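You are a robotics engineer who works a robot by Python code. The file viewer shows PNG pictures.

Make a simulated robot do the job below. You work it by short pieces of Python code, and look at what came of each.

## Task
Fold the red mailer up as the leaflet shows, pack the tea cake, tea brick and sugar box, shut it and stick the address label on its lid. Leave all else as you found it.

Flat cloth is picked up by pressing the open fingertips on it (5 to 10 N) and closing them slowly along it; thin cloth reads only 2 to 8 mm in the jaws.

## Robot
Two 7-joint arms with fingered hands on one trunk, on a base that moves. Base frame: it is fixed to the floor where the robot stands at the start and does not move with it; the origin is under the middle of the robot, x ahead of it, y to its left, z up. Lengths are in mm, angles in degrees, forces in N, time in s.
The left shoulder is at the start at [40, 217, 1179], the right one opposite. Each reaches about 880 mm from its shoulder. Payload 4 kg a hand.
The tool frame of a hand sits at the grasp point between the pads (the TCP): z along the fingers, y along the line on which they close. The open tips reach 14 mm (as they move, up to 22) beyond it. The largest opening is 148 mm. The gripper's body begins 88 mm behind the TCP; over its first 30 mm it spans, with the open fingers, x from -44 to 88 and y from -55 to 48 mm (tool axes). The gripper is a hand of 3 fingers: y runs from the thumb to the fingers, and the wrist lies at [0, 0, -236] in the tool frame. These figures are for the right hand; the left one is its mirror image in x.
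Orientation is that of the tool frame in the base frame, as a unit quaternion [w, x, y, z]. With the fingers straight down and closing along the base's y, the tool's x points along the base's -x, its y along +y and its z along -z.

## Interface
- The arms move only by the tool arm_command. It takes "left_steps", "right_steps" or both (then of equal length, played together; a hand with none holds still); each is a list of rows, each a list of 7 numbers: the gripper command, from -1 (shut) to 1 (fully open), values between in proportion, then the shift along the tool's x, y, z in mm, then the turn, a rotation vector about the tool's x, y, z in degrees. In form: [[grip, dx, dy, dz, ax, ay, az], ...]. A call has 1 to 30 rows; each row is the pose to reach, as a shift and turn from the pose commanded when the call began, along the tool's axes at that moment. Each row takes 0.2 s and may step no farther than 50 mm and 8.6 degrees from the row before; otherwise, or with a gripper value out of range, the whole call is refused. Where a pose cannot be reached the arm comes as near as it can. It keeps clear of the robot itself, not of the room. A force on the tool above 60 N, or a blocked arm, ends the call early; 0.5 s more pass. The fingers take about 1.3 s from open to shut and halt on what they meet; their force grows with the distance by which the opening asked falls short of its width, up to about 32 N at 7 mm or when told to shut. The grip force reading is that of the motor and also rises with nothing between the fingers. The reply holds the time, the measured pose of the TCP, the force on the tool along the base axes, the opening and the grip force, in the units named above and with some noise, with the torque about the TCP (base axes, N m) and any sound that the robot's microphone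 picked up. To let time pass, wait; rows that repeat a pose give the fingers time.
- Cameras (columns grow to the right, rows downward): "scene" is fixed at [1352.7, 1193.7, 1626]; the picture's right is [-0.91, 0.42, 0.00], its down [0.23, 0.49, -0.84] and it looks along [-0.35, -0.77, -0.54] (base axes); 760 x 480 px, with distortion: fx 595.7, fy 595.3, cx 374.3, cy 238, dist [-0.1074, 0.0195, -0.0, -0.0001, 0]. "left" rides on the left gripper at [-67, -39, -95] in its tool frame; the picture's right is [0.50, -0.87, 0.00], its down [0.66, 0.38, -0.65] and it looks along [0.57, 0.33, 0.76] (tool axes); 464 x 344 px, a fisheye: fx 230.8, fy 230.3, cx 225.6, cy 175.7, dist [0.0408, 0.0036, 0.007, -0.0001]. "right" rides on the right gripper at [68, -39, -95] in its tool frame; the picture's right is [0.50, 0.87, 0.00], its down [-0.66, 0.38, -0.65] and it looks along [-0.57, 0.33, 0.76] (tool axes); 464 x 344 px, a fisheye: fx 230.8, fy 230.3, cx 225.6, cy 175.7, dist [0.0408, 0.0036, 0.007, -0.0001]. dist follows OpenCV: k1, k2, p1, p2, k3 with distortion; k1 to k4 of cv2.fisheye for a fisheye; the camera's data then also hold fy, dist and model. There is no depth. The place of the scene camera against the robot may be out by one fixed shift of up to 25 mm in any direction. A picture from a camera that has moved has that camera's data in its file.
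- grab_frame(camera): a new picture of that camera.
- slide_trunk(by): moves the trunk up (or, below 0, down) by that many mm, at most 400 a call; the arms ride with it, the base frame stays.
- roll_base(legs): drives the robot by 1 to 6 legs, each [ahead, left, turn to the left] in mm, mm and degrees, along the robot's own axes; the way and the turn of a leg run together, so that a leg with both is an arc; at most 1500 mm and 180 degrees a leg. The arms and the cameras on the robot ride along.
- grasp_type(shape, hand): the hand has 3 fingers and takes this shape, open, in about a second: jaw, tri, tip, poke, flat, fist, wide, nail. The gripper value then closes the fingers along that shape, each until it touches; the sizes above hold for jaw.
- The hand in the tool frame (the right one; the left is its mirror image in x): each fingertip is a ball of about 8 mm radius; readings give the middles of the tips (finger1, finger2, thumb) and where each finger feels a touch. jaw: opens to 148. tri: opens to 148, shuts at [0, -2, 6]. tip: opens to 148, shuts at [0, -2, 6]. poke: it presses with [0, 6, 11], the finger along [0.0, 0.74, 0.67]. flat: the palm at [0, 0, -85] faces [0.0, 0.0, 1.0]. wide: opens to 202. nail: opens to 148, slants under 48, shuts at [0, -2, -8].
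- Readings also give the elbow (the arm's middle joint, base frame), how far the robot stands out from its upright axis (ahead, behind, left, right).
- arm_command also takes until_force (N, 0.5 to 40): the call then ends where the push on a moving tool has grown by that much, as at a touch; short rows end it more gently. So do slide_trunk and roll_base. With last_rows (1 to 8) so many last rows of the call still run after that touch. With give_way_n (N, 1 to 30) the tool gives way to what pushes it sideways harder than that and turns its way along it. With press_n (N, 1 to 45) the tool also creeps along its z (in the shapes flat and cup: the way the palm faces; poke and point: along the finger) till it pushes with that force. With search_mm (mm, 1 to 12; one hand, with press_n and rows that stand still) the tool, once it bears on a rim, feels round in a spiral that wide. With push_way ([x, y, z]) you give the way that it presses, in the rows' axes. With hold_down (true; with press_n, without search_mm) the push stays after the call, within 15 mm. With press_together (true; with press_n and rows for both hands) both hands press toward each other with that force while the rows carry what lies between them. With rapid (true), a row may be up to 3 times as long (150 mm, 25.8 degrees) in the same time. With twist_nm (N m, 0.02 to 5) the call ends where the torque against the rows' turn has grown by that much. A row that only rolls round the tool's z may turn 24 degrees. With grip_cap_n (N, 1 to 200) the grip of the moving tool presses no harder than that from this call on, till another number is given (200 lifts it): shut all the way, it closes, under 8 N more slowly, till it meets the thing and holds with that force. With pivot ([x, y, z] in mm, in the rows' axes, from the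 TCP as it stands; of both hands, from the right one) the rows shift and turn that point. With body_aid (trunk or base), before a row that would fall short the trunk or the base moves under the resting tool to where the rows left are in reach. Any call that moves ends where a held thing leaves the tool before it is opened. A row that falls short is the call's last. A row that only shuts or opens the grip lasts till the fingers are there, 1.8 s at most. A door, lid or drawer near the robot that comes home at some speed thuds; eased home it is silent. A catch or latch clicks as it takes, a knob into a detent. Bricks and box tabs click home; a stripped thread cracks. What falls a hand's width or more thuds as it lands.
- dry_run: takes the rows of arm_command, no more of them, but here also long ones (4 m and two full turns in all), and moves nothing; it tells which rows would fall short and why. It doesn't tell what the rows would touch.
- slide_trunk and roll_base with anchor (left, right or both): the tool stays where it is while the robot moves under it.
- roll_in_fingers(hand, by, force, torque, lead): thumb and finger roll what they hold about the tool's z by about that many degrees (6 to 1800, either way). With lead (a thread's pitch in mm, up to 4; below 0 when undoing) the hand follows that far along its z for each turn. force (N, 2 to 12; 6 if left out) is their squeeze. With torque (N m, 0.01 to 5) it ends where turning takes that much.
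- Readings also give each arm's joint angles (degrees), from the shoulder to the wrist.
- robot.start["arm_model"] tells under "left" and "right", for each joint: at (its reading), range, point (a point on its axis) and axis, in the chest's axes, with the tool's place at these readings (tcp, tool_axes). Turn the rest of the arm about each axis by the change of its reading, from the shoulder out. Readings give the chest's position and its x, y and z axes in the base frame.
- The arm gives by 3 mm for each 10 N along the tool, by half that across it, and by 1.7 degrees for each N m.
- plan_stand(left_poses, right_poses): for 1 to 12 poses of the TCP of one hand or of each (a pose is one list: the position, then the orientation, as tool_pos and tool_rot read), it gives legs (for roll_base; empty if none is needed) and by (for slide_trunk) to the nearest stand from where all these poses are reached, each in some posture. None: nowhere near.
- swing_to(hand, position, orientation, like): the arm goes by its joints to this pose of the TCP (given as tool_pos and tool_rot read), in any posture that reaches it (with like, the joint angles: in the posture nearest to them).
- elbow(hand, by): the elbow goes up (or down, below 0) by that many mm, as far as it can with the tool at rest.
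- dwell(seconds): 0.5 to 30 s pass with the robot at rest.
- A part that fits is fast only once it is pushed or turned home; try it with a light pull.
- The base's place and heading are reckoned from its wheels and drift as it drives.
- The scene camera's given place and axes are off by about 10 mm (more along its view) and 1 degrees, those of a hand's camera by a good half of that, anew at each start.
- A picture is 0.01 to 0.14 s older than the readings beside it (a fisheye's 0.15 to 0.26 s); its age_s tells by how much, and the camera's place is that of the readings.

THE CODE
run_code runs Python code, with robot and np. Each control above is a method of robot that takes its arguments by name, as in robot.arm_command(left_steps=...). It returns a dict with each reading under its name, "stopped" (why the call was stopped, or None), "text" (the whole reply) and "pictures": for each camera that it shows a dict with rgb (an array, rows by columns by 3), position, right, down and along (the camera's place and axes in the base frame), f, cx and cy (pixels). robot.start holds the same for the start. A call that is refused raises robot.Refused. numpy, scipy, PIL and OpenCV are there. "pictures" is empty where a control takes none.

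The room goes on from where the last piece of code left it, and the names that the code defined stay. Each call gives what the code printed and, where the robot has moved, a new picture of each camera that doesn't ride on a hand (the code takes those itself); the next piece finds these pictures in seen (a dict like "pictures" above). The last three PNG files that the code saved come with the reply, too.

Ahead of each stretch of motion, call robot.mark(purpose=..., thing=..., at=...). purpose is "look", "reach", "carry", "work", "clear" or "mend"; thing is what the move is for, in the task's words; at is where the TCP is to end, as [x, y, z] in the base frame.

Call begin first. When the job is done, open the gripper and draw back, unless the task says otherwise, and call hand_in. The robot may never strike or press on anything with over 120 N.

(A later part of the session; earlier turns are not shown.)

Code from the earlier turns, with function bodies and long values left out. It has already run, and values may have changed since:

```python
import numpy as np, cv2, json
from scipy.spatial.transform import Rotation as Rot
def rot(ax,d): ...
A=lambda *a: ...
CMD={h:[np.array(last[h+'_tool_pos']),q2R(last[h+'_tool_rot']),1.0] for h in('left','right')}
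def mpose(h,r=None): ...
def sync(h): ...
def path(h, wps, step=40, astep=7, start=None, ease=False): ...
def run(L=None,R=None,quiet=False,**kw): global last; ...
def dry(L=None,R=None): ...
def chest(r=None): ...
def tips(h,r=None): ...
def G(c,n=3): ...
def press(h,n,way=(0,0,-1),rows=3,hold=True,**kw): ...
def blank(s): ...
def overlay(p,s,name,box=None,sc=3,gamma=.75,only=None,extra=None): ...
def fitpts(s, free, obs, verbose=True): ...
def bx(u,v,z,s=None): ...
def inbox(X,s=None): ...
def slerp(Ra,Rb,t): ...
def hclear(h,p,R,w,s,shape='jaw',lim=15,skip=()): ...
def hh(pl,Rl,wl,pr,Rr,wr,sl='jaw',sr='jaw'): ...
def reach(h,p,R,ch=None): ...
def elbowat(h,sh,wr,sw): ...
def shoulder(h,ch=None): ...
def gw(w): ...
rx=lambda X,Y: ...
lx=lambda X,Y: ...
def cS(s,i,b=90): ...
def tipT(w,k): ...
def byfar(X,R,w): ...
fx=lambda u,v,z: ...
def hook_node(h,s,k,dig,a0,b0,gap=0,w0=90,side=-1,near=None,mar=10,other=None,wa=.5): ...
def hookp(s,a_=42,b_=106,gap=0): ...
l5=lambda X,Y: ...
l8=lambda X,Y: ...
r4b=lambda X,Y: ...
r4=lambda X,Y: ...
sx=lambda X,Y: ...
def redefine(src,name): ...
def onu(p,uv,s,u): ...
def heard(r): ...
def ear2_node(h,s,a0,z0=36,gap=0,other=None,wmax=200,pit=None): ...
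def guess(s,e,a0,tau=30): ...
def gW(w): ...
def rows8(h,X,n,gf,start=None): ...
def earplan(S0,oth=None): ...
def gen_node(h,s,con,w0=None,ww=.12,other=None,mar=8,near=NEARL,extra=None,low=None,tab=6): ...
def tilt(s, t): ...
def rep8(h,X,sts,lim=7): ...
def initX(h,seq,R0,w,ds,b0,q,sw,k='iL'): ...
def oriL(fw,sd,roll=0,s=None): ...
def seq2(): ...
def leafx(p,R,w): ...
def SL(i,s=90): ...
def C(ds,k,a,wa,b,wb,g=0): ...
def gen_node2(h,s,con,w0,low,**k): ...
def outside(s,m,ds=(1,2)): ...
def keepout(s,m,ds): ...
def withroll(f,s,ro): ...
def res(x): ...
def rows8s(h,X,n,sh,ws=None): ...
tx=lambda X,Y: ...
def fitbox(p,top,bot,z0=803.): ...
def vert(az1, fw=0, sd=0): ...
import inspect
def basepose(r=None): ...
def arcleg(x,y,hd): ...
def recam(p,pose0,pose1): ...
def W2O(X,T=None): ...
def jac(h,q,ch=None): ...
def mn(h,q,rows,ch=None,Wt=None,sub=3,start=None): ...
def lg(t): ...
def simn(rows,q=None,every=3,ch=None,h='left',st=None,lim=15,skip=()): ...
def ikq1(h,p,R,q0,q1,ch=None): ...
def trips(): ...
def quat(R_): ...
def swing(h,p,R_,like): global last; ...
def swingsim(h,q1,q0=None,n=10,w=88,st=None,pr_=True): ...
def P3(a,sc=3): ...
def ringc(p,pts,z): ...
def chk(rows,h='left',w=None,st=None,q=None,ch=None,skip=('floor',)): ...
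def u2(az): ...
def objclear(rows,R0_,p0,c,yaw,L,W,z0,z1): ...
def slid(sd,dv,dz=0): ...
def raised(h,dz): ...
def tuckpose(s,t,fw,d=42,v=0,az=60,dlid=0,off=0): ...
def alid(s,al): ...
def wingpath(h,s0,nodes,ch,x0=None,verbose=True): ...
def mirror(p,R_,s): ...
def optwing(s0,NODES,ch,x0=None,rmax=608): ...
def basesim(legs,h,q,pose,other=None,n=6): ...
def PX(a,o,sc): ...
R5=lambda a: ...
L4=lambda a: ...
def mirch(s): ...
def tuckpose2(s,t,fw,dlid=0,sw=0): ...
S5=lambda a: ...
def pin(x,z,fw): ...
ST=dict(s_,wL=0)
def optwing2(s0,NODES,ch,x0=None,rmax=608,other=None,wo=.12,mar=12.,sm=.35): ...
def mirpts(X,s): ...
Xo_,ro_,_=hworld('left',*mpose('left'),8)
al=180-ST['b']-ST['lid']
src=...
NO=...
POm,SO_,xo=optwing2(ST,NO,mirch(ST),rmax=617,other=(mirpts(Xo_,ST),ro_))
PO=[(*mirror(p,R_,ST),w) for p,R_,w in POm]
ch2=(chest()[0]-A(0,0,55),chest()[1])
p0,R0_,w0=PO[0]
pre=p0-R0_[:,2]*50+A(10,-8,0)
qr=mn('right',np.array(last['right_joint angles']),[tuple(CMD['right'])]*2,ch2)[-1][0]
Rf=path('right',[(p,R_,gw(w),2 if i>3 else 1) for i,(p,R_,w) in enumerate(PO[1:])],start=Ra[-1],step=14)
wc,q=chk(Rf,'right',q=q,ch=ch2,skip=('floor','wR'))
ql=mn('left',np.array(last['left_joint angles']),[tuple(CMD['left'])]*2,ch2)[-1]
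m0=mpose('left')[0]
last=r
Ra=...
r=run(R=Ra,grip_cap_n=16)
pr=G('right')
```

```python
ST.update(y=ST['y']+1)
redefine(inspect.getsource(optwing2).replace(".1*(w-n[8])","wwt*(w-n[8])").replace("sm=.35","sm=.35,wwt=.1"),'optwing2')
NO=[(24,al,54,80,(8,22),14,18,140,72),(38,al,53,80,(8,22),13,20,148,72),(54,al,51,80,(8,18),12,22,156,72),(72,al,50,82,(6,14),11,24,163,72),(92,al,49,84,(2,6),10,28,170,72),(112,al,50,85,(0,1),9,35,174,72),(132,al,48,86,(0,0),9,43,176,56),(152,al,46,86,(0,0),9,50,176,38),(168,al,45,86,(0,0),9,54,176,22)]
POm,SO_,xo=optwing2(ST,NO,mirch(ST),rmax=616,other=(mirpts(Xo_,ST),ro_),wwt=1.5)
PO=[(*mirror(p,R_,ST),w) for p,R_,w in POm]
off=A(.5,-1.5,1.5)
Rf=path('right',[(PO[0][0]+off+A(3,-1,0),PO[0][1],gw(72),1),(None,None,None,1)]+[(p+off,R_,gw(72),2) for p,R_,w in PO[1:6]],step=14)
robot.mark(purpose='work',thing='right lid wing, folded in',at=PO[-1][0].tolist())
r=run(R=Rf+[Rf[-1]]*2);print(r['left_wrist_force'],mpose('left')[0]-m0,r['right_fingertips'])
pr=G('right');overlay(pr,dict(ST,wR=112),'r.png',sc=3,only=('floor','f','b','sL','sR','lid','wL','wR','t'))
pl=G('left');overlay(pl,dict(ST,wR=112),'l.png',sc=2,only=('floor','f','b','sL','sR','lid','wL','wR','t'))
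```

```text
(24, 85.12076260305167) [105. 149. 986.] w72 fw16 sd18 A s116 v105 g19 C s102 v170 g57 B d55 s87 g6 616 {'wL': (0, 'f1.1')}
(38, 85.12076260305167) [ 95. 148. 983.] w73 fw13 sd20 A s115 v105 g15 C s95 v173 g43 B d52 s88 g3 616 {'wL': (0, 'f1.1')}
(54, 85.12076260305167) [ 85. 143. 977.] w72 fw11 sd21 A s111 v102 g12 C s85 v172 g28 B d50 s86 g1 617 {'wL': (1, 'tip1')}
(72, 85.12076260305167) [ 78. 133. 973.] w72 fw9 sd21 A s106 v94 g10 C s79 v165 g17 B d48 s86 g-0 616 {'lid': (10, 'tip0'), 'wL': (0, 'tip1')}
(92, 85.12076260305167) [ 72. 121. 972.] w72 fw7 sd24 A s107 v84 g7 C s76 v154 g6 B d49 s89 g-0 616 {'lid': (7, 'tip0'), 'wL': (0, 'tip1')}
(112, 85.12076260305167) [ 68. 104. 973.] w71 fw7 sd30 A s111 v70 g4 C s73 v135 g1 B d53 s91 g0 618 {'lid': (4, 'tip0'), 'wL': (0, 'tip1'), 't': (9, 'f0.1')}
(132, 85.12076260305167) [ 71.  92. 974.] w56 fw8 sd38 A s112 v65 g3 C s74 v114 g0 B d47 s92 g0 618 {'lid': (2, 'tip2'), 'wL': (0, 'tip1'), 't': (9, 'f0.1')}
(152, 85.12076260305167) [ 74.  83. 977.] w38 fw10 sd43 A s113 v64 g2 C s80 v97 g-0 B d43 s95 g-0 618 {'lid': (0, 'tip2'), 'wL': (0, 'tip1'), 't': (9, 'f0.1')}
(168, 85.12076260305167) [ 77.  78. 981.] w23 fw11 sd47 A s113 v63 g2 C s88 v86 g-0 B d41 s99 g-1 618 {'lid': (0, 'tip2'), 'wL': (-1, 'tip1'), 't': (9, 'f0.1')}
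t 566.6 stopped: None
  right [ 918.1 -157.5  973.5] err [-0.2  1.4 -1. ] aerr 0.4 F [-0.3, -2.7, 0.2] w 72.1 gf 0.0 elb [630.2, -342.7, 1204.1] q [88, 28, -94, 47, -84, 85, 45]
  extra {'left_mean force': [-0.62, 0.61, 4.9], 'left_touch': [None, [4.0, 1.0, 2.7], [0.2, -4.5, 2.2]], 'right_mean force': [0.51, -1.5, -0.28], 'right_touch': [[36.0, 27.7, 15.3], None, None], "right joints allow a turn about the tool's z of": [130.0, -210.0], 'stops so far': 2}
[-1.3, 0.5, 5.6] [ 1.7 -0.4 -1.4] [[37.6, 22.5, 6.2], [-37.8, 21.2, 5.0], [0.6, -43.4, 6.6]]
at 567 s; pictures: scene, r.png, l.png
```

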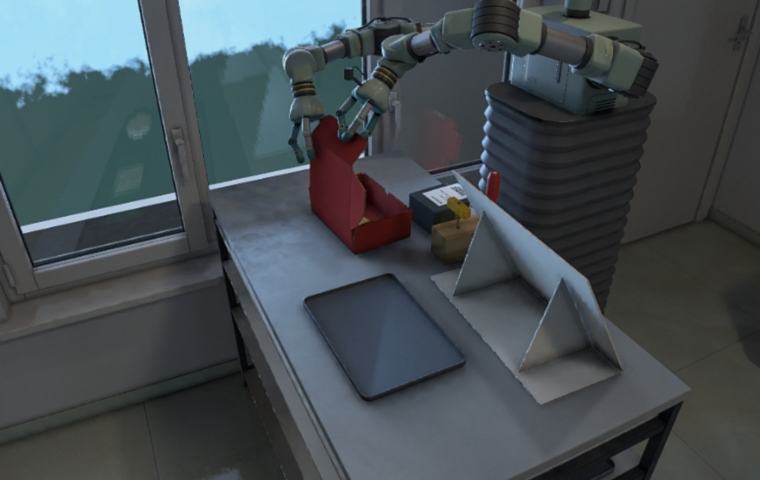

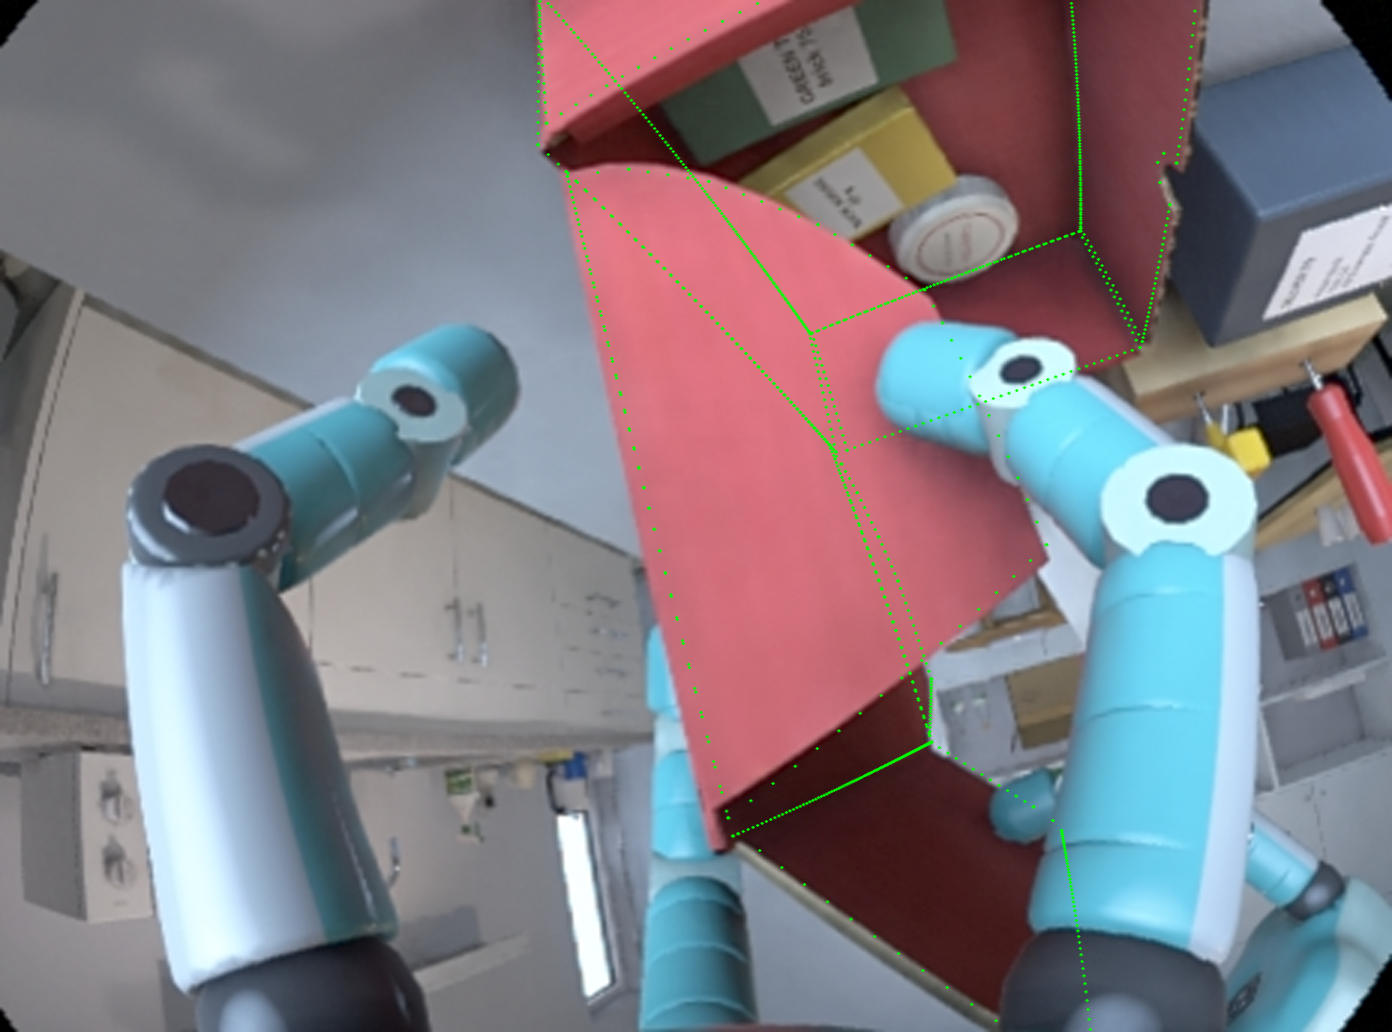

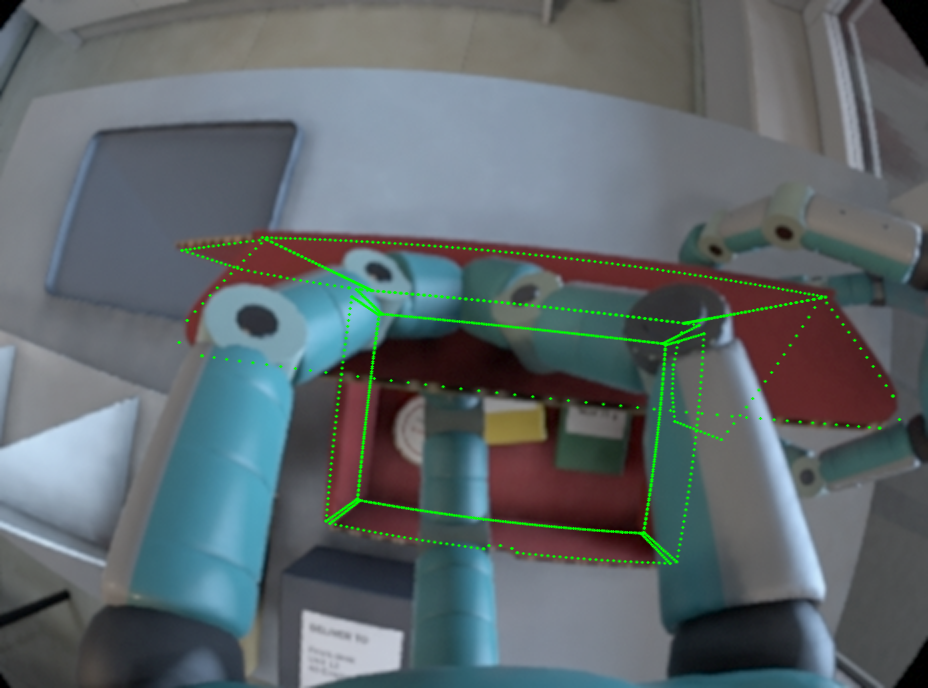

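```python
off2=off+A(1.5,0,0)
Rf=path('right',[(PO[6][0]+off2,PO[6][1],gw(56),3),(PO[7][0]+off2,PO[7][1],gw(38),3),(PO[8][0]+off2,PO[8][1],gw(20),3)],step=14)
r=run(R=Rf+[Rf[-1]]*3);print(r['left_wrist_force'],mpose('left')[0]-m0,r['right_fingertips'])
Pn_,F_=blank(ST);o,a,b,n=F_['lid'];print([[round((t_-o)@a),round((t_-o)@b),round((t_-o)@n,1)] for t_ in tips('right')])
pr=G('right');overlay(pr,dict(ST,wR=168),'r.png',sc=3,only=('floor','f','b','sL','sR','lid','wL','wR','t'))
```

```text
t 569.0 stopped: None
  right [ 926.9 -131.6  979.1] err [ 0.  -0.  -3.4] aerr 0.2 F [1.2, -4.1, -2.7] w 23.7 gf 16.2 elb [619.9, -349.3, 1162.9] q [81, 30, -84, 45, -73, 81, 41]
  extra {'left_mean force': [-0.99, 1.64, 4.53], 'left_touch': [None, [4.0, 0.3, 3.5], [0.8, -5.6, 1.6]], 'right_mean force': [0.53, -3.03, -2.53], 'right_touch': [[8.1, 2.4, 5.5], [-1.8, 2.9, -1.3], [5.5, -10.1, 1.4]], "right joints allow a turn about the tool's z of": [130.0, -210.0], 'stops so far': 2}
[-1.1, 1.2, 3.3] [ 1.6  0.6 -0.9] [[13.0, 2.2, 2.3], [-6.9, 0.5, -0.1], [-0.1, -12.2, 2.3]]
[[97, -79, np.float64(9.9)], [105, -78, np.float64(-8.2)], [93, -86, np.float64(-8.0)]]
at 569 s; pictures: scene, r.png
```

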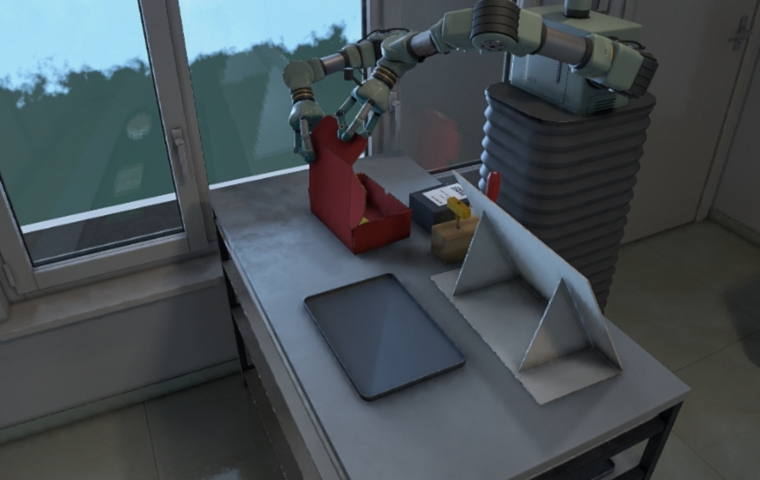

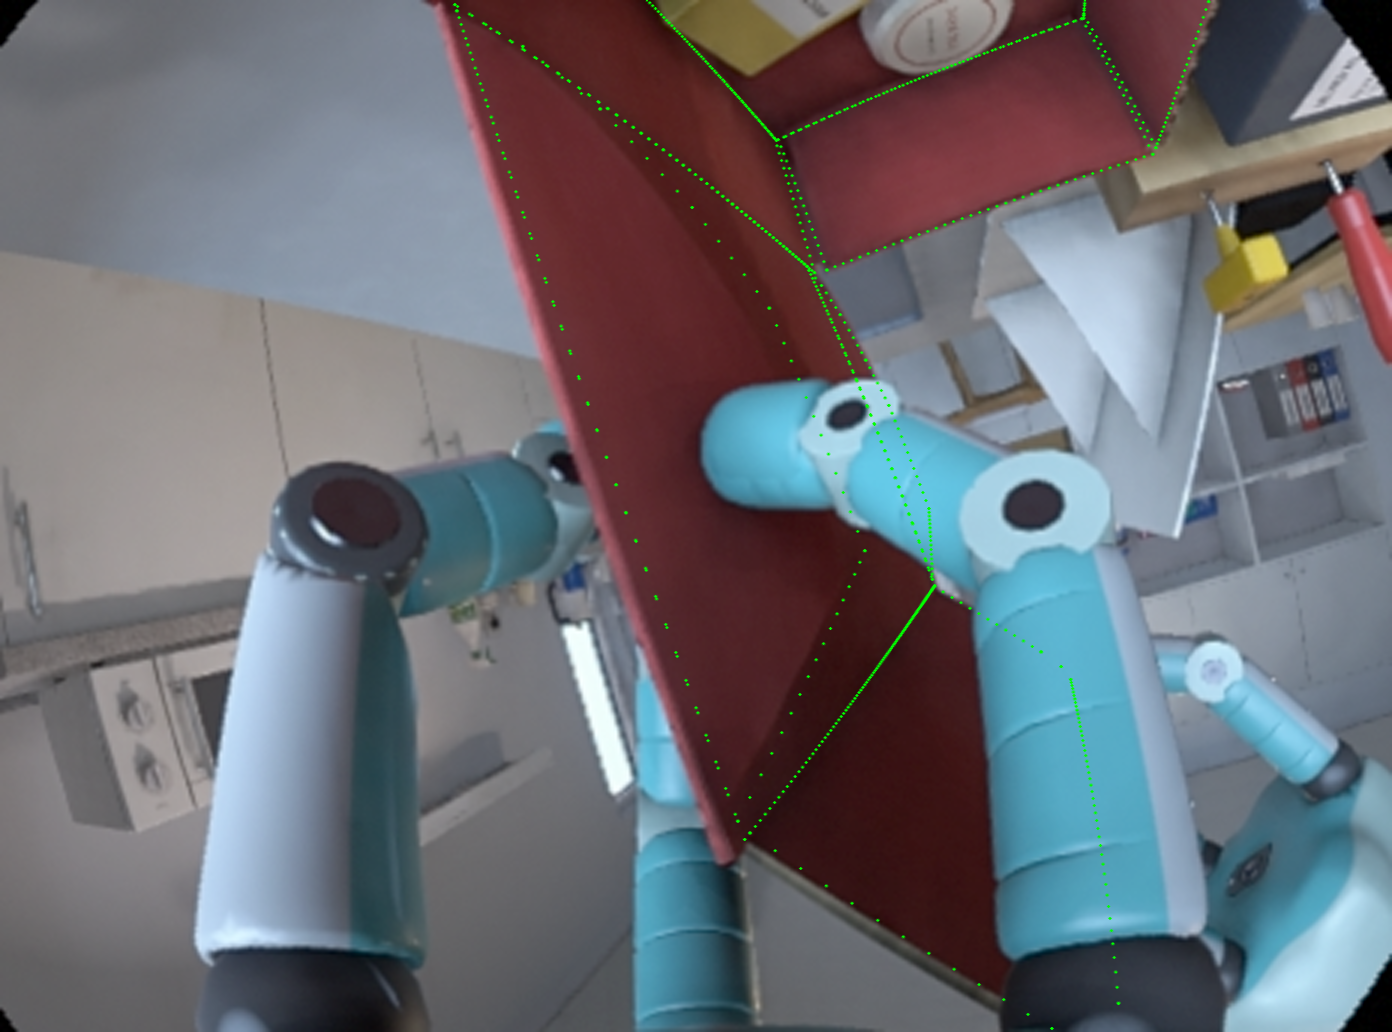

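```python
ST.update(wR=97)
def holdpose(s,u,fw,sd,z=886.5,v=-120):
    R_=mirror(A(0,0,0),rot('z',s['yaw'])@vert(150,fw,sd),dict(x=0,y=0,yaw=s['yaw']))[1]
    T=[R_@tipT(0,k) for k in (0,2)];c=(T[0]+T[1])/2;c[2]=min(T[0][2],T[1][2])
    return bx(u,v,z,s)-c,R_
for u in(-50,-60):
  for fw in(0,10,20):
    for sd in(25,35,45):
        p,R_=holdpose(ST,u,fw,sd);w_={}
        for al_ in(70,55,46,38,25,10):
            for t_ in(44,):
                c=hclear('right',p,R_,0,alid(dict(ST,t=t_ if al_>30 else 95),al_),lim=60,skip=('floor','sR','rR','iR','efR','ebR','f','b'))
                w_[al_]=min(c.values())[0] if c else 60
        wr=p-236*R_[:,2];print(u,fw,sd,w_,reach('right',p,R_),wr.round(),elbowat('right',shoulder('right'),wr,15).round())
print(inbox(np.array([holdpose(ST,-55,10,35)[0]+holdpose(ST,-55,10,35)[1]@tipT(0,k) for k in range(3)])).round())
```

```text
-50 0 25 {70: 23, 55: 1, 46: -6, 38: -8, 25: -9, 10: -9} 537 [ 812. -283. 1108.] [ 588. -424. 1196.]
-50 0 35 {70: 27, 55: 5, 46: -3, 38: -7, 25: -10, 10: -8} 551 [ 815. -319. 1087.] [ 579. -434. 1181.]
-50 0 45 {70: 32, 55: 10, 46: 0, 38: -3, 25: -7, 10: -7} 568 [ 819. -352. 1061.] [ 573. -438. 1162.]
-50 10 25 {70: 33, 55: 8, 46: -3, 38: -7, 25: -10, 10: -9} 497 [ 770. -285. 1105.] [ 566. -452. 1199.]
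-50 10 35 {70: 35, 55: 10, 46: -2, 38: -5, 25: -8, 10: -8} 512 [ 773. -321. 1085.] [ 554. -463. 1185.]
-50 10 45 {70: 38, 55: 13, 46: 1, 38: -1, 25: -7, 10: -7} 530 [ 777. -354. 1059.] [ 546. -469. 1166.]
-50 20 25 {70: 42, 55: 15, 46: 1, 38: -6, 25: -9, 10: -9} 460 [ 729. -285. 1097.] [ 547. -472. 1196.]
-50 20 35 {70: 42, 55: 14, 46: 0, 38: -3, 25: -8, 10: -9} 475 [ 732. -319. 1077.] [ 533. -484. 1182.]
-50 20 45 {70: 43, 55: 17, 46: 2, 38: 0, 25: -6, 10: -7} 493 [ 735. -350. 1052.] [ 522. -491. 1165.]
-60 0 25 {70: 32, 55: 11, 46: 4, 38: -5, 25: -9, 10: -8} 527 [ 802. -284. 1108.] [ 582. -432. 1197.]
-60 0 35 {70: 36, 55: 14, 46: 5, 38: 2, 25: -9, 10: -8} 541 [ 806. -320. 1087.] [ 573. -442. 1182.]
-60 0 45 {70: 40, 55: 17, 46: 6, 38: 4, 25: -5, 10: -8} 559 [ 809. -353. 1061.] [ 566. -446. 1164.]
-60 10 25 {70: 43, 55: 18, 46: 3, 38: -5, 25: -8, 10: -9} 487 [ 760. -286. 1105.] [ 561. -458. 1200.]
-60 10 35 {70: 44, 55: 19, 46: 7, 38: 3, 25: -9, 10: -8} 503 [ 763. -322. 1085.] [ 548. -470. 1185.]
-60 10 45 {70: 47, 55: 21, 46: 8, 38: 5, 25: -7, 10: -8} 521 [ 767. -355. 1059.] [ 539. -476. 1167.]
-60 20 25 {70: 49, 55: 24, 46: 8, 38: -7, 25: -10, 10: -9} 450 [ 719. -286. 1097.] [ 541. -477. 1196.]
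-60 20 35 {70: 51, 55: 24, 46: 9, 38: 4, 25: -9, 10: -8} 466 [ 722. -320. 1077.] [ 526. -489. 1182.]
-60 20 45 {70: 52, 55: 24, 46: 10, 38: 5, 25: -7, 10: -8} 485 [ 725. -351. 1052.] [ 515. -496. 1165.]
[[ -62. -119.  886.]
 [ -55. -110.  894.]
 [ -48. -121.  888.]]
at 569 s; pictures: none, as the robot has not moved
```

```python
def holdpose(s,u,fw,sd,z=886.5,v=-120,w=12):
    R_=mirror(A(0,0,0),rot('z',s['yaw'])@vert(210,fw,sd),dict(x=0,y=0,yaw=s['yaw']))[1]
    T=sorted([R_@tipT(w,k) for k in range(3)],key=lambda t:-t[1])[:2];c=(T[0]+T[1])/2;c[2]=min(T[0][2],T[1][2])
    return bx(u,v,z,s)-c,R_
for u,fw,sd in((-45,0,38),(-45,0,44),(-55,0,44),(-45,6,44),(-35,0,48)):
    p,R_=holdpose(ST,u,fw,sd);w_={}
    for al_ in(70,55,46,38,25,10,0):
        c=hclear('right',p,R_,12,alid(dict(ST,t=44 if al_>30 else 95),al_),lim=60,skip=('floor','sR','rR','iR','efR','ebR','f','b'));w_[al_]=min(c.values())[0] if c else 60
    wr=p-236*R_[:,2];print(u,fw,sd,w_,reach('right',p,R_),wr.round(),inbox(np.array([p+R_@tipT(12,k) for k in range(3)])).round().tolist())
ph,Rh=holdpose(ST,-45,0,44)
Rr=path('right',[(PO[7][0]+off2,PO[7][1],gw(40),2),(PO[6][0]+off2,PO[6][1],gw(58),2),(PO[5][0]+off2,PO[5][1],gw(72),2),(PO[4][0]+off2+A(0,-4,0),PO[4][1],gw(72),1)],step=25)
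Rr+=path('right',[(bx(62,-178,985),slerp(PO[4][1],Rh,.35),gw(60)),(bx(5,-172,950),slerp(PO[4][1],Rh,.75),gw(25)),(ph+A(3,-8,22),Rh,gw(12))],start=Rr[-1],step=26,astep=8)
wc,q=chk(Rr[6:],'right',q=mn('right',np.array(last['right_joint angles']),Rr[:6])[-1][0]);chk(path('right',[(ph,None,None)],start=Rr[-1]),'right',q=q)
print(min(hh(*mpose('left'),8,p,R_,(g+1)*74) for p,R_,g in Rr))
```

```text
-45 0 38 {70: 22, 55: 13, 46: 11, 38: 9, 25: 6, 10: 2, 0: 5} 564 [ 822. -338. 1073.] [[-57.0, -120.0, 886.0], [-33.0, -120.0, 886.0], [-45.0, -137.0, 874.0]]
-45 0 44 {70: 24, 55: 14, 46: 12, 38: 9, 25: 6, 10: 2, 0: 5} 575 [ 824. -356. 1056.] [[-57.0, -120.0, 886.0], [-33.0, -120.0, 886.0], [-45.0, -135.0, 872.0]]
-55 0 44 {70: 30, 55: 18, 46: 13, 38: 10, 25: 6, 10: 2, 0: 5} 566 [ 814. -357. 1056.] [[-67.0, -120.0, 886.0], [-43.0, -120.0, 886.0], [-55.0, -135.0, 872.0]]
-45 6 44 {70: 26, 55: 16, 46: 13, 38: 10, 25: 7, 10: 2, 0: 4} 552 [ 799. -358. 1056.] [[-57.0, -119.0, 886.0], [-33.0, -121.0, 888.0], [-45.0, -135.0, 873.0]]
-35 0 48 {70: 20, 55: 14, 46: 10, 38: 8, 25: 5, 10: 2, 0: 5} 592 [ 835. -367. 1043.] [[-47.0, -120.0, 886.0], [-23.0, -120.0, 886.0], [-35.0, -134.0, 871.0]]
10 rows {'lid': (6, 1), 'wR': (7, 1), 't': (13, 0), 'jl': (20, 3), 'reach': (-12, 3), 'efR': (20, 9), 'sR': (16, 9), 'rR': (16, 9), 'iR': (22, 9)} end q [76, 45, -90, 66, -73, 81, 70] [ 567. -441. 1145.]
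1 rows {'f': (18, 0), 'efR': (3, 0), 'sR': (1, 0), 'rR': (-1, 0), 'iR': (1, 0)} end q [73, 44, -90, 65, -73, 79, 70] [ 568. -436. 1132.]
(86, 'f2.1', 'f1.0')
at 569 s; pictures: none, as the robot has not moved
```

```python
ph,Rh=holdpose(ST,-42,0,40,w=15)
Rr=path('right',[(PO[7][0]+off2,PO[7][1],gw(40),2),(PO[6][0]+off2,PO[6][1],gw(58),2),(PO[5][0]+off2,PO[5][1],gw(72),2),(PO[4][0]+off2+A(0,-4,0),PO[4][1],gw(72),1)],step=25)
Ry=lambda a:rot('y',-a)
Rr+=path('right',[(bx(68,-152,982),Ry(4)@slerp(PO[4][1],Rh,.1),gw(66)),(bx(45,-180,982),Ry(4)@slerp(PO[4][1],Rh,.3),gw(55)),(bx(0,-172,950),Ry(2)@slerp(PO[4][1],Rh,.72),gw(25)),(ph+A(2,-5,16),Rh,gw(15))],start=Rr[-1],step=26,astep=8)
wc,q=chk(Rr[6:],'right',q=mn('right',np.array(last['right_joint angles']),Rr[:6])[-1][0])
if wc['reach'][0]>=5 and min(v[0] for k,v in wc.items() if k!='reach')>=4:
    robot.mark(purpose='reach',thing='right wall of the mailer, to hold it down',at=ph.tolist())
    r=run(R=Rr,grip_cap_n=200);print(r['left_wrist_force'],mpose('left')[0]-m0)
    pr=G('right');overlay(pr,ST,'r.png',sc=3,only=('floor','f','b','sL','sR','rR','lid','wL','wR','t'))
    pl=G('left');overlay(pl,ST,'l.png',sc=2,only=('floor','f','b','sL','sR','lid','wL','wR','t'))
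```

```text
11 rows {'lid': (6, 1), 'wR': (7, 2), 't': (9, 1), 'jl': (42, 0), 'reach': (12, 0), 'efR': (16, 10), 'sR': (11, 10), 'rR': (12, 10), 'iR': (18, 10)} end q [77, 44, -92, 67, -76, 79, 74] [ 572. -437. 1151.]
t 573.7 stopped: None
  right [ 814.4 -196.   903.9] err [1.2 2.6 1.6] aerr 0.2 F [0.0, -0.4, -0.5] w 14.8 gf 0.1 elb [568.2, -435.4, 1153.1] q [77, 45, -92, 68, -76, 80, 74]
  extra {'left_touch': [None, [3.9, 1.1, 3.3], [1.2, -4.6, 2.5]], "right joints allow a turn about the tool's z of": [100.0, -240.0], 'stops so far': 2}
[-0.4, 0.8, 4.4] [ 1.2  0.6 -0.9]
at 574 s; pictures: scene, r.png, l.png
```

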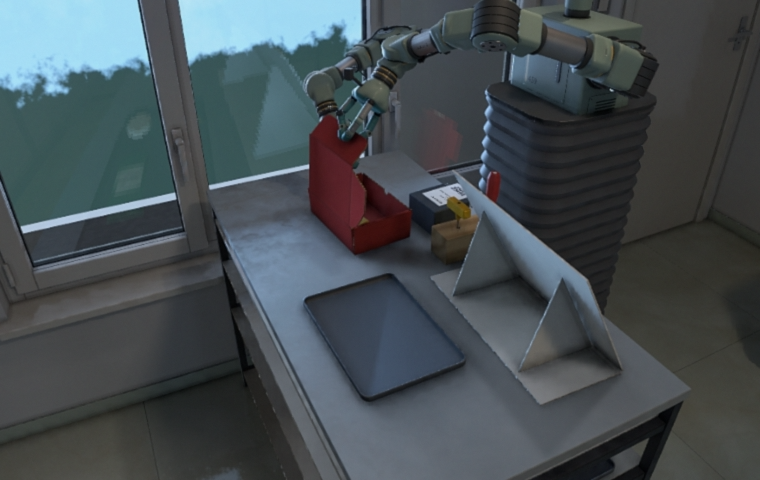

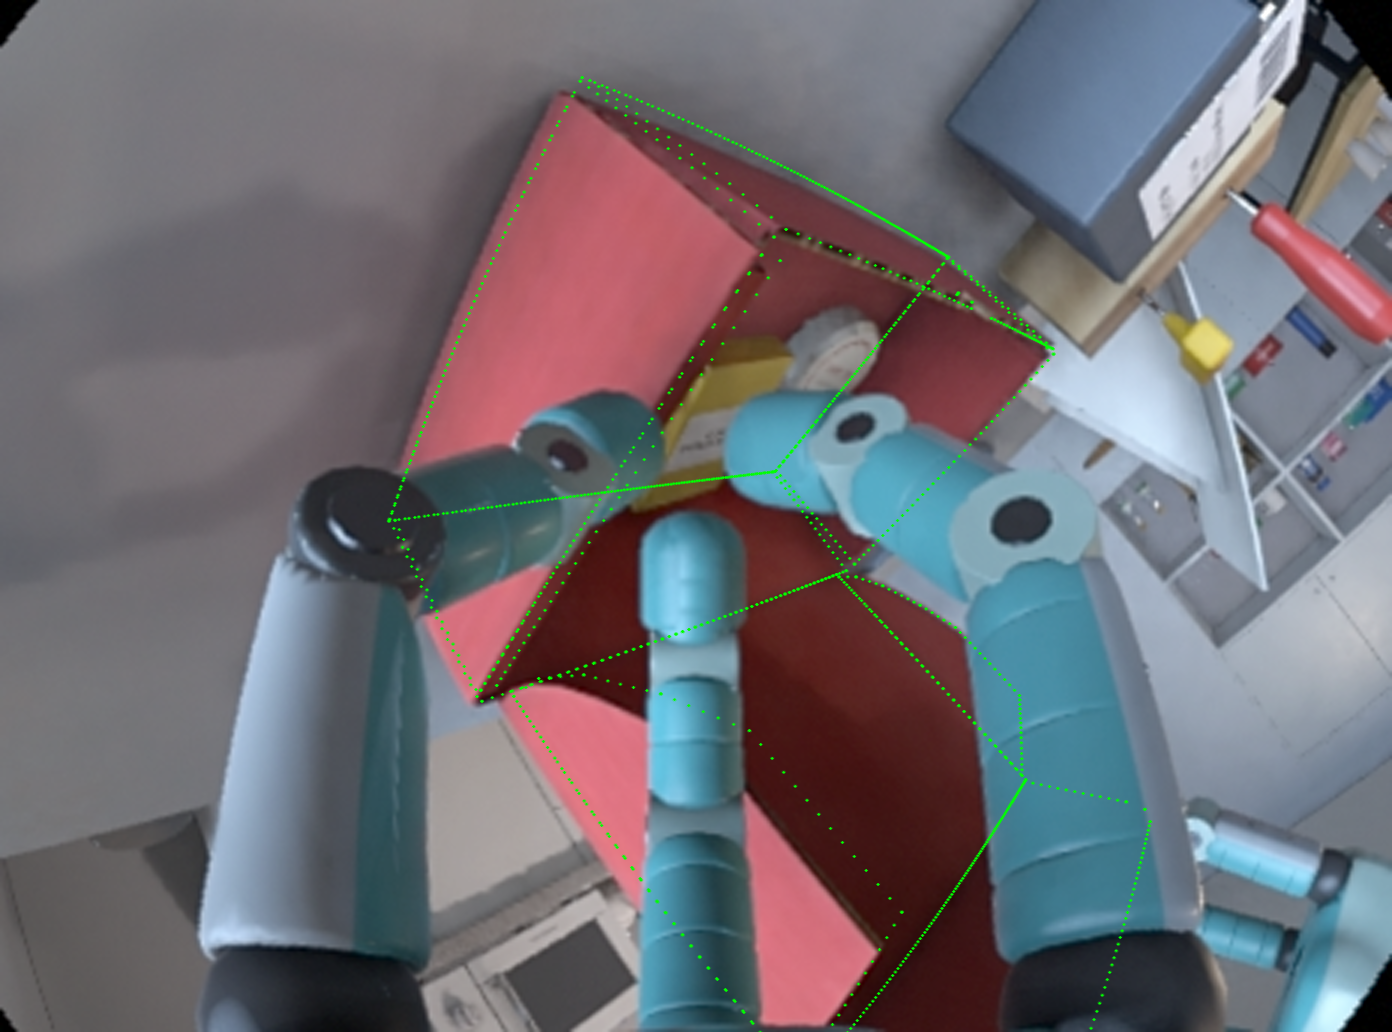

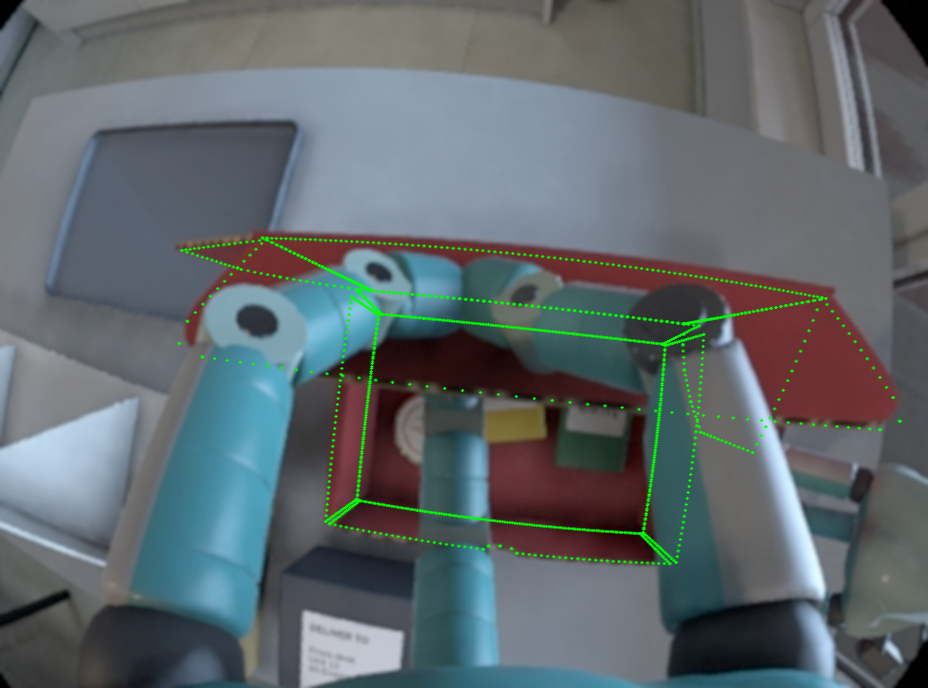

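```python
obs=[(pr,'sR',0,P3((563,95))),(pr,'sR',1,P3((758,247))),(pr,'sR',2,P3((484,696))),(pr,'f',7,P3((1053,350))),(pr,'f',1,P3((779,232))),(pr,'f',('e',0),P3((700,178))),(pr,'floor',('e',0),P3((800,186))),(pr,'sR',('e',3),P3((450,315))),
 (pr,'wR',5,P3((882,948))),(pr,'wR',('e',4),P3((800,855))),(pr,'wR',('e',5),P3((850,992))),(pr,'wR',('e',6),P3((585,808)))]
s_=fitpts(dict(ST,wR=88),['x','y','yaw','lid','wR','f'],obs)
overlay(pr,s_,'r.png',sc=3,only=('floor','f','b','sL','sR','rR','lid','wL','wR','t'))
print(inbox(tips('right'),s_).round(1))
```

```text
{'x': 841.8, 'y': -60.4, 'yaw': 6.4, 'lid': 5.8, 'wR': 91.6, 'f': 88.1} res [ 2.  -1.5  0.3  0.8 -2.8  1.4  0.4 -1.7 -0.9  0.5  0.8  1.7 -4.9 -2.7 -0.4  0.5 -1.8  1. ]
[[ -56.  -123.3  904.3]
 [ -29.6 -123.2  903.4]
 [ -42.4 -139.4  888.2]]
at 574 s; pictures: r.png
```

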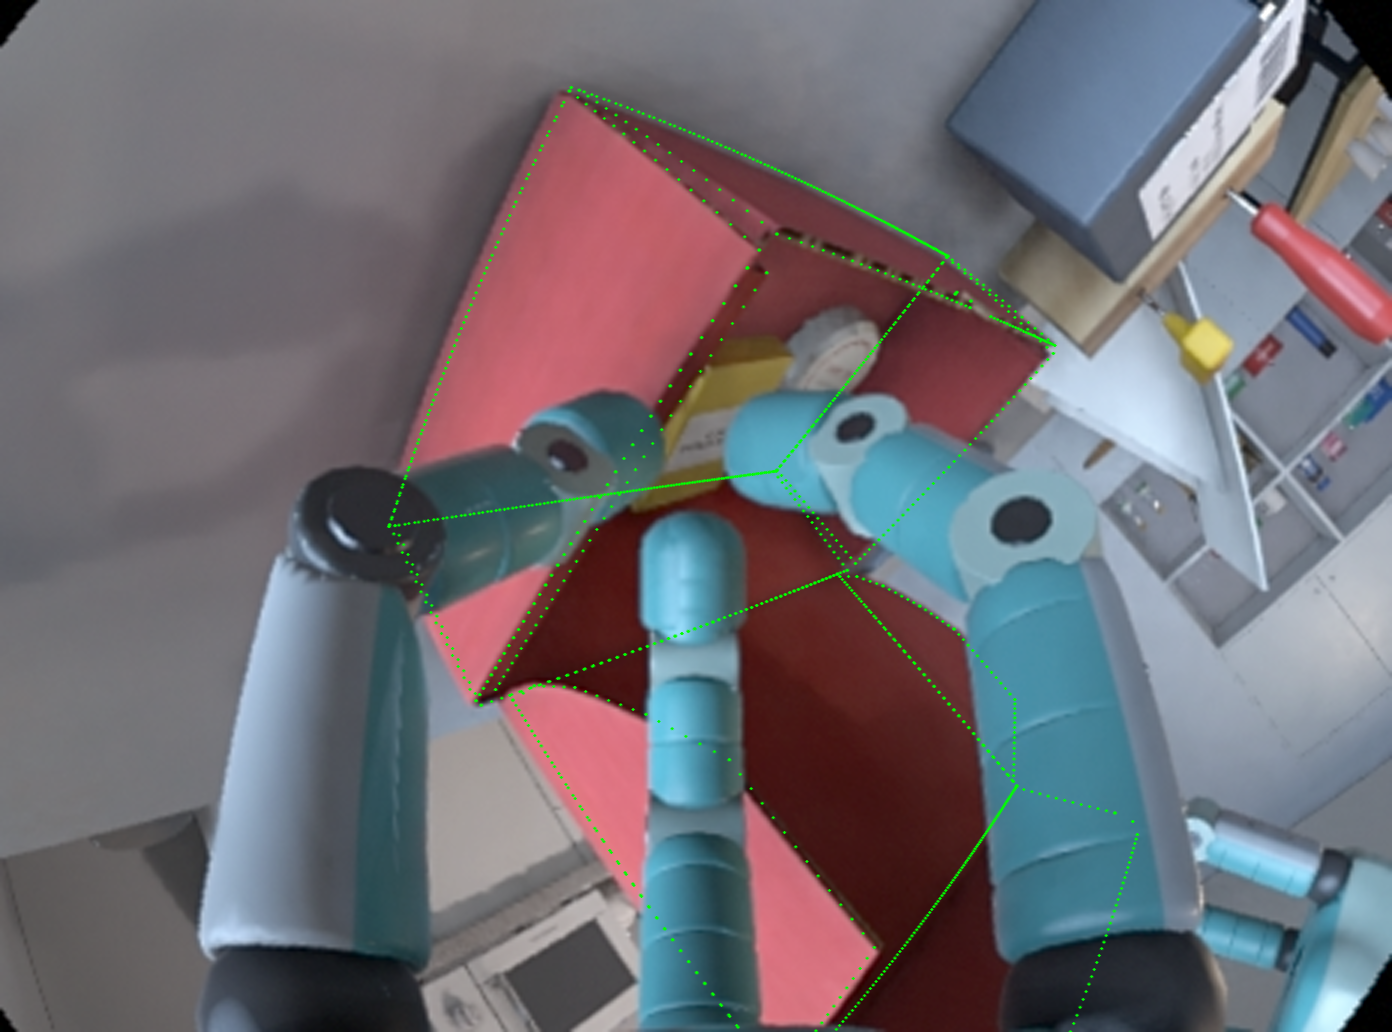

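```python
ST.update(x=841.2,y=-60.2,yaw=5.9,lid=7,wR=91,f=88.5)
T=inbox(tips('right'));d=A(0,-120.2-T[:2,1].mean(),888.5-T[:2,2].mean());print(d)
pt=CMD['right'][0]+rot('z',ST['yaw'])@d
r=run(R=path('right',[(pt+A(0,0,6),None,None),(pt,None,None)]));print(inbox(tips('right')).round(1))
robot.mark(purpose='work',thing='right wall of the mailer, held down',at=(pt-A(0,0,3)).tolist())
r=press('right',22,rows=6);print(inbox(tips('right')).round(1),r['left_wrist_force'])
pr=G('right');overlay(pr,ST,'r.png',sc=2,only=('floor','f','b','sL','sR','rR','lid','wL','wR','t'))
```

```text
[  0.    3.7 -15.4]
t 574.6 stopped: None
  right [ 813.7 -194.   887.3] err [0.9 0.9 0.4] aerr 0.2 F [0.1, -1.5, 1.8] w 14.9 gf 0.1 elb [569.6, -429.8, 1142.3] q [76, 44, -92, 67, -76, 78, 73]
  extra {'left_touch': [None, [3.2, 1.2, 2.7], [1.3, -5.0, 1.7]], 'right_touch': [[13.9, 2.4, 15.0], [-13.9, 2.7, 15.4], None], "right joints allow a turn about the tool's z of": [100.0, -240.0], 'stops so far': 2}
[[ -53.8 -120.   887.9]
 [ -28.1 -119.9  888. ]
 [ -41.1 -137.9  871.6]]
  !! {'right_still pressing with': 22} 
t 576.5 stopped: None
  right [ 815.4 -194.6  888. ] err [ 1.7 -0.6  0.7] aerr 1.1 F [-0.4, -4.0, 23.8] w 14.4 gf 0.0 elb [570.9, -427.9, 1141.5] q [75, 43, -91, 65, -75, 79, 71]
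  extra {'left_mean force': [-0.76, 0.93, 3.35], 'left_touch': [None, [4.5, 0.3, 3.6], [1.6, -4.5, 2.0]], 'right_mean force': [-0.31, -3.79, 16.96], 'right_still pressing with': 22, 'right_touch': [[14.6, 5.9, 14.8], [-13.5, 3.4, 14.8], None], "right joints allow a turn about the tool's z of": [100.0, -240.0], 'stops so far': 2}
[[ -52.8 -120.3  889.8]
 [ -27.8 -119.8  890.4]
 [ -39.3 -138.4  872.1]] [-1.2, 0.4, 2.7]
at 577 s; pictures: scene, r.png
```

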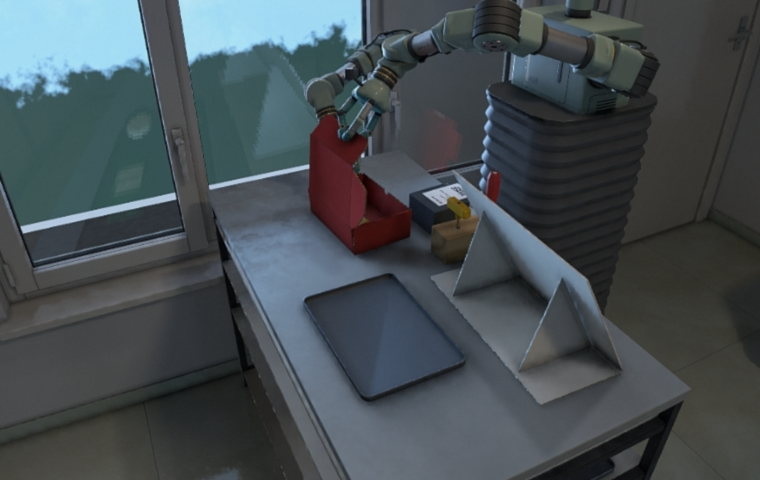

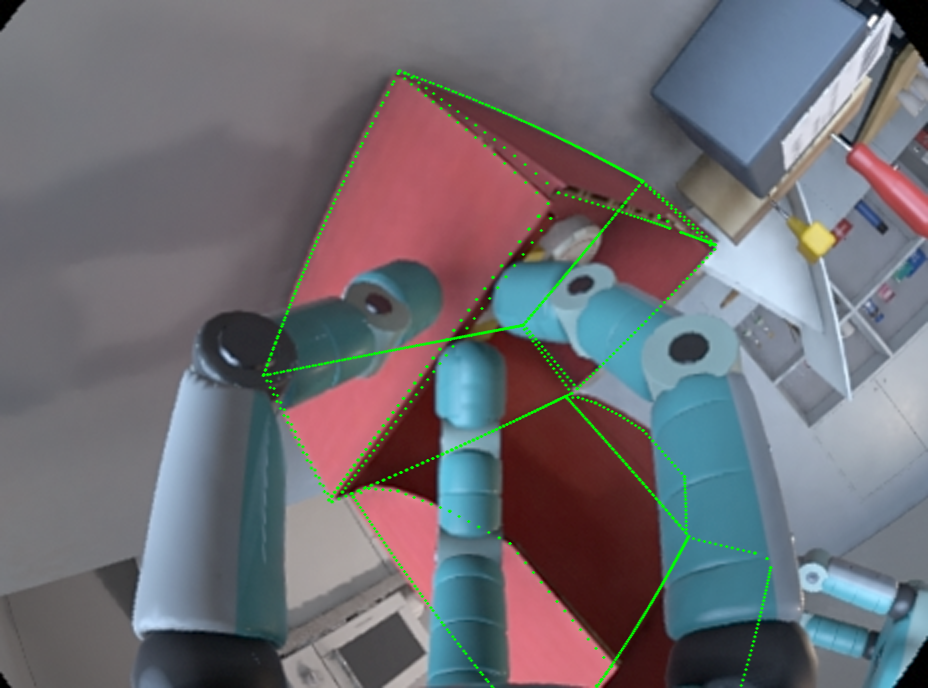

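```python
pm,Rm=mpose('left');TP=np.mean(last['left_fingertips'][:2],0)*.5+np.array(last['left_fingertips'][2])*.5;X=pm+Rm@TP
o,a,b,n=blank(ST)[1]['t'];dT=(X-o)@a;vT=(X-o)@b;print(TP,dT,vT,(X-o)@n)
cerr=CMD['left'][0]-pm;print(cerr,Rot.from_matrix(Rm.T@CMD['left'][1]).as_rotvec(degrees=True))
vax=rot('z',ST['yaw'])[:,1];Rc0=CMD['left'][1]
def tp3(t,dlid,rt,dz=0):
    o,a,b,n=blank(dict(ST,t=t,lid=ST['lid']+dlid))[1]['t'];R_=Rot.from_rotvec(-vax*np.radians(rt)).as_matrix()@Rc0
    return o+a*dT+b*vT-n*1.1-R_@TP+A(cerr[0],cerr[1],cerr[2]+dz),R_,-1
Lf=path('left',[tp3(*a) for a in((48,-1,6,-.5),(56,-2,12,-1),(64,-3.5,17,-1.5),(72,-5,21,-2),(80,-6.5,24,-2.5),(87,-7.5,26,-3))],astep=8.4)
print([p.round().tolist() for p,R_,g in Lf],CMD['left'][0],tp3(ST['t'],0,0)[0])
chk(Lf,skip=('floor','t','lid'));dry(L=Lf);print([hh(p,R_,8,*mpose('right'),15) for p,R_,g in Lf[::2]+Lf[-1:]])
```

```text
[ 0.4 -3.5  2.6] 49.15180148997043 26.43630505520565 2.451630358240865
[ 3.7 -4.  -3. ] [-0.1 -0.1 -0. ]
[[880.0, -31.0, 1059.0], [879.0, -31.0, 1054.0], [880.0, -31.0, 1048.0], [882.0, -31.0, 1042.0], [884.0, -31.0, 1036.0], [886.0, -31.0, 1030.0]] [ 879.   -31.3 1061.7] [ 881.5  -31.1 1064.1]
6 rows {'jl': (1, 5)} end q [107, -17, -136, 85, -163, 97, 43] [ 611.  106. 1295.]
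every row is in reach
left fingertips at the last pose, as now bent (base frame): [[888.0, -23.0, 1035.0], [885.0, -27.0, 1022.0], [891.0, -34.0, 1034.0]]
[(170, 'palm', 'palm'), (154, 'palm', 'palm'), (143, 'palm', 'palm'), (139, 'palm', 'palm')]
at 577 s; pictures: scene
```

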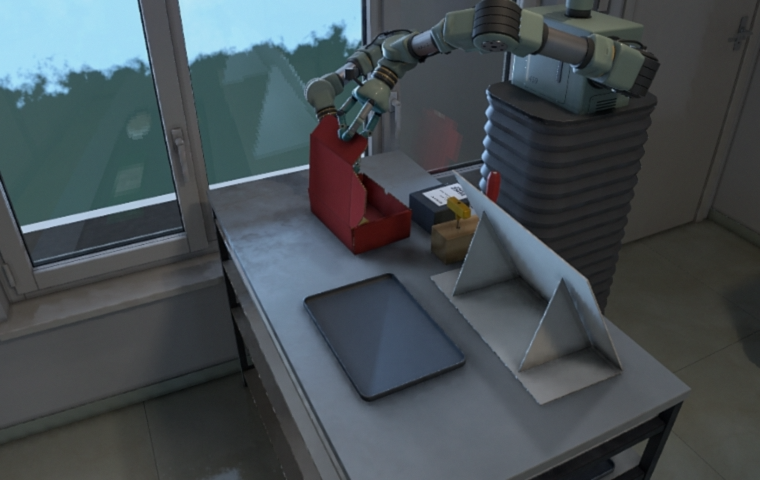

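```python
cerr=cerr+A(-2.5,0,-2)
Lf=path('left',[tp3(*a) for a in((48,-1,6,-.5),(56,-2,12,-1),(64,-3.5,17,-1.5),(72,-5,20,-2),(80,-6.5,23,-2.5),(86,-7.5,24,-3))],astep=8.4)
robot.mark(purpose='work',thing='tuck flap, folded in',at=Lf[-1][0].tolist())
r=run(L=Lf+[Lf[-1]]*3,grip_cap_n=10);print(r['left_wrist_torque'],r['left_fingertips'],r['right_wrist_force'],inbox(tips('right')).round(1))
pr=G('right');ps=G('scene');s_=dict(ST,t=86,lid=ST['lid']-7.5)
overlay(pr,s_,'r.png',sc=2,only=('floor','f','b','sL','sR','lid','wL','wR','t'));overlay(ps,dict(s_,x=s_['x']+1,y=s_['y']+2),'s.png',box=(270,90,420,270),sc=5,only=('lid','t','wL','wR','b','sL','f'))
```

```text
!! {'right_still pressing with': 22} 
t 578.5 stopped: None
  left [ 882.8  -25.3 1035.5] err [-0.7  5.3  6.2] aerr 0.7 F [-1.6, 0.0, 8.0] w 12.1 gf 10.2 elb [613.8, 116.8, 1306.1] q [108, -16, -135, 88, -162, 97, 43]
  extra {'left_mean force': [-1.51, 0.16, 8.5], 'left_touch': [None, [6.2, 2.4, 3.7], [1.7, -8.5, 9.7]], 'right_mean force': [-1.73, -0.91, 22.77], 'right_still pressing with': 22, 'right_touch': [[14.0, 3.0, 15.1], [-14.3, 2.7, 15.8], None], "left joints allow a turn about the tool's z of": [50.0, -130.0], 'stops so far': 2}
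[-0.04, -0.17, 0.0] [[-5.8, -0.2, 2.2], [10.6, 3.8, 4.7], [0.1, -10.6, 2.5]] [-0.9, -1.7, 23.2] [[ -51.9 -119.   889.9]
 [ -27.2 -119.8  889.3]
 [ -39.3 -136.4  873.4]]
at 579 s; pictures: scene, r.png, s.png
```

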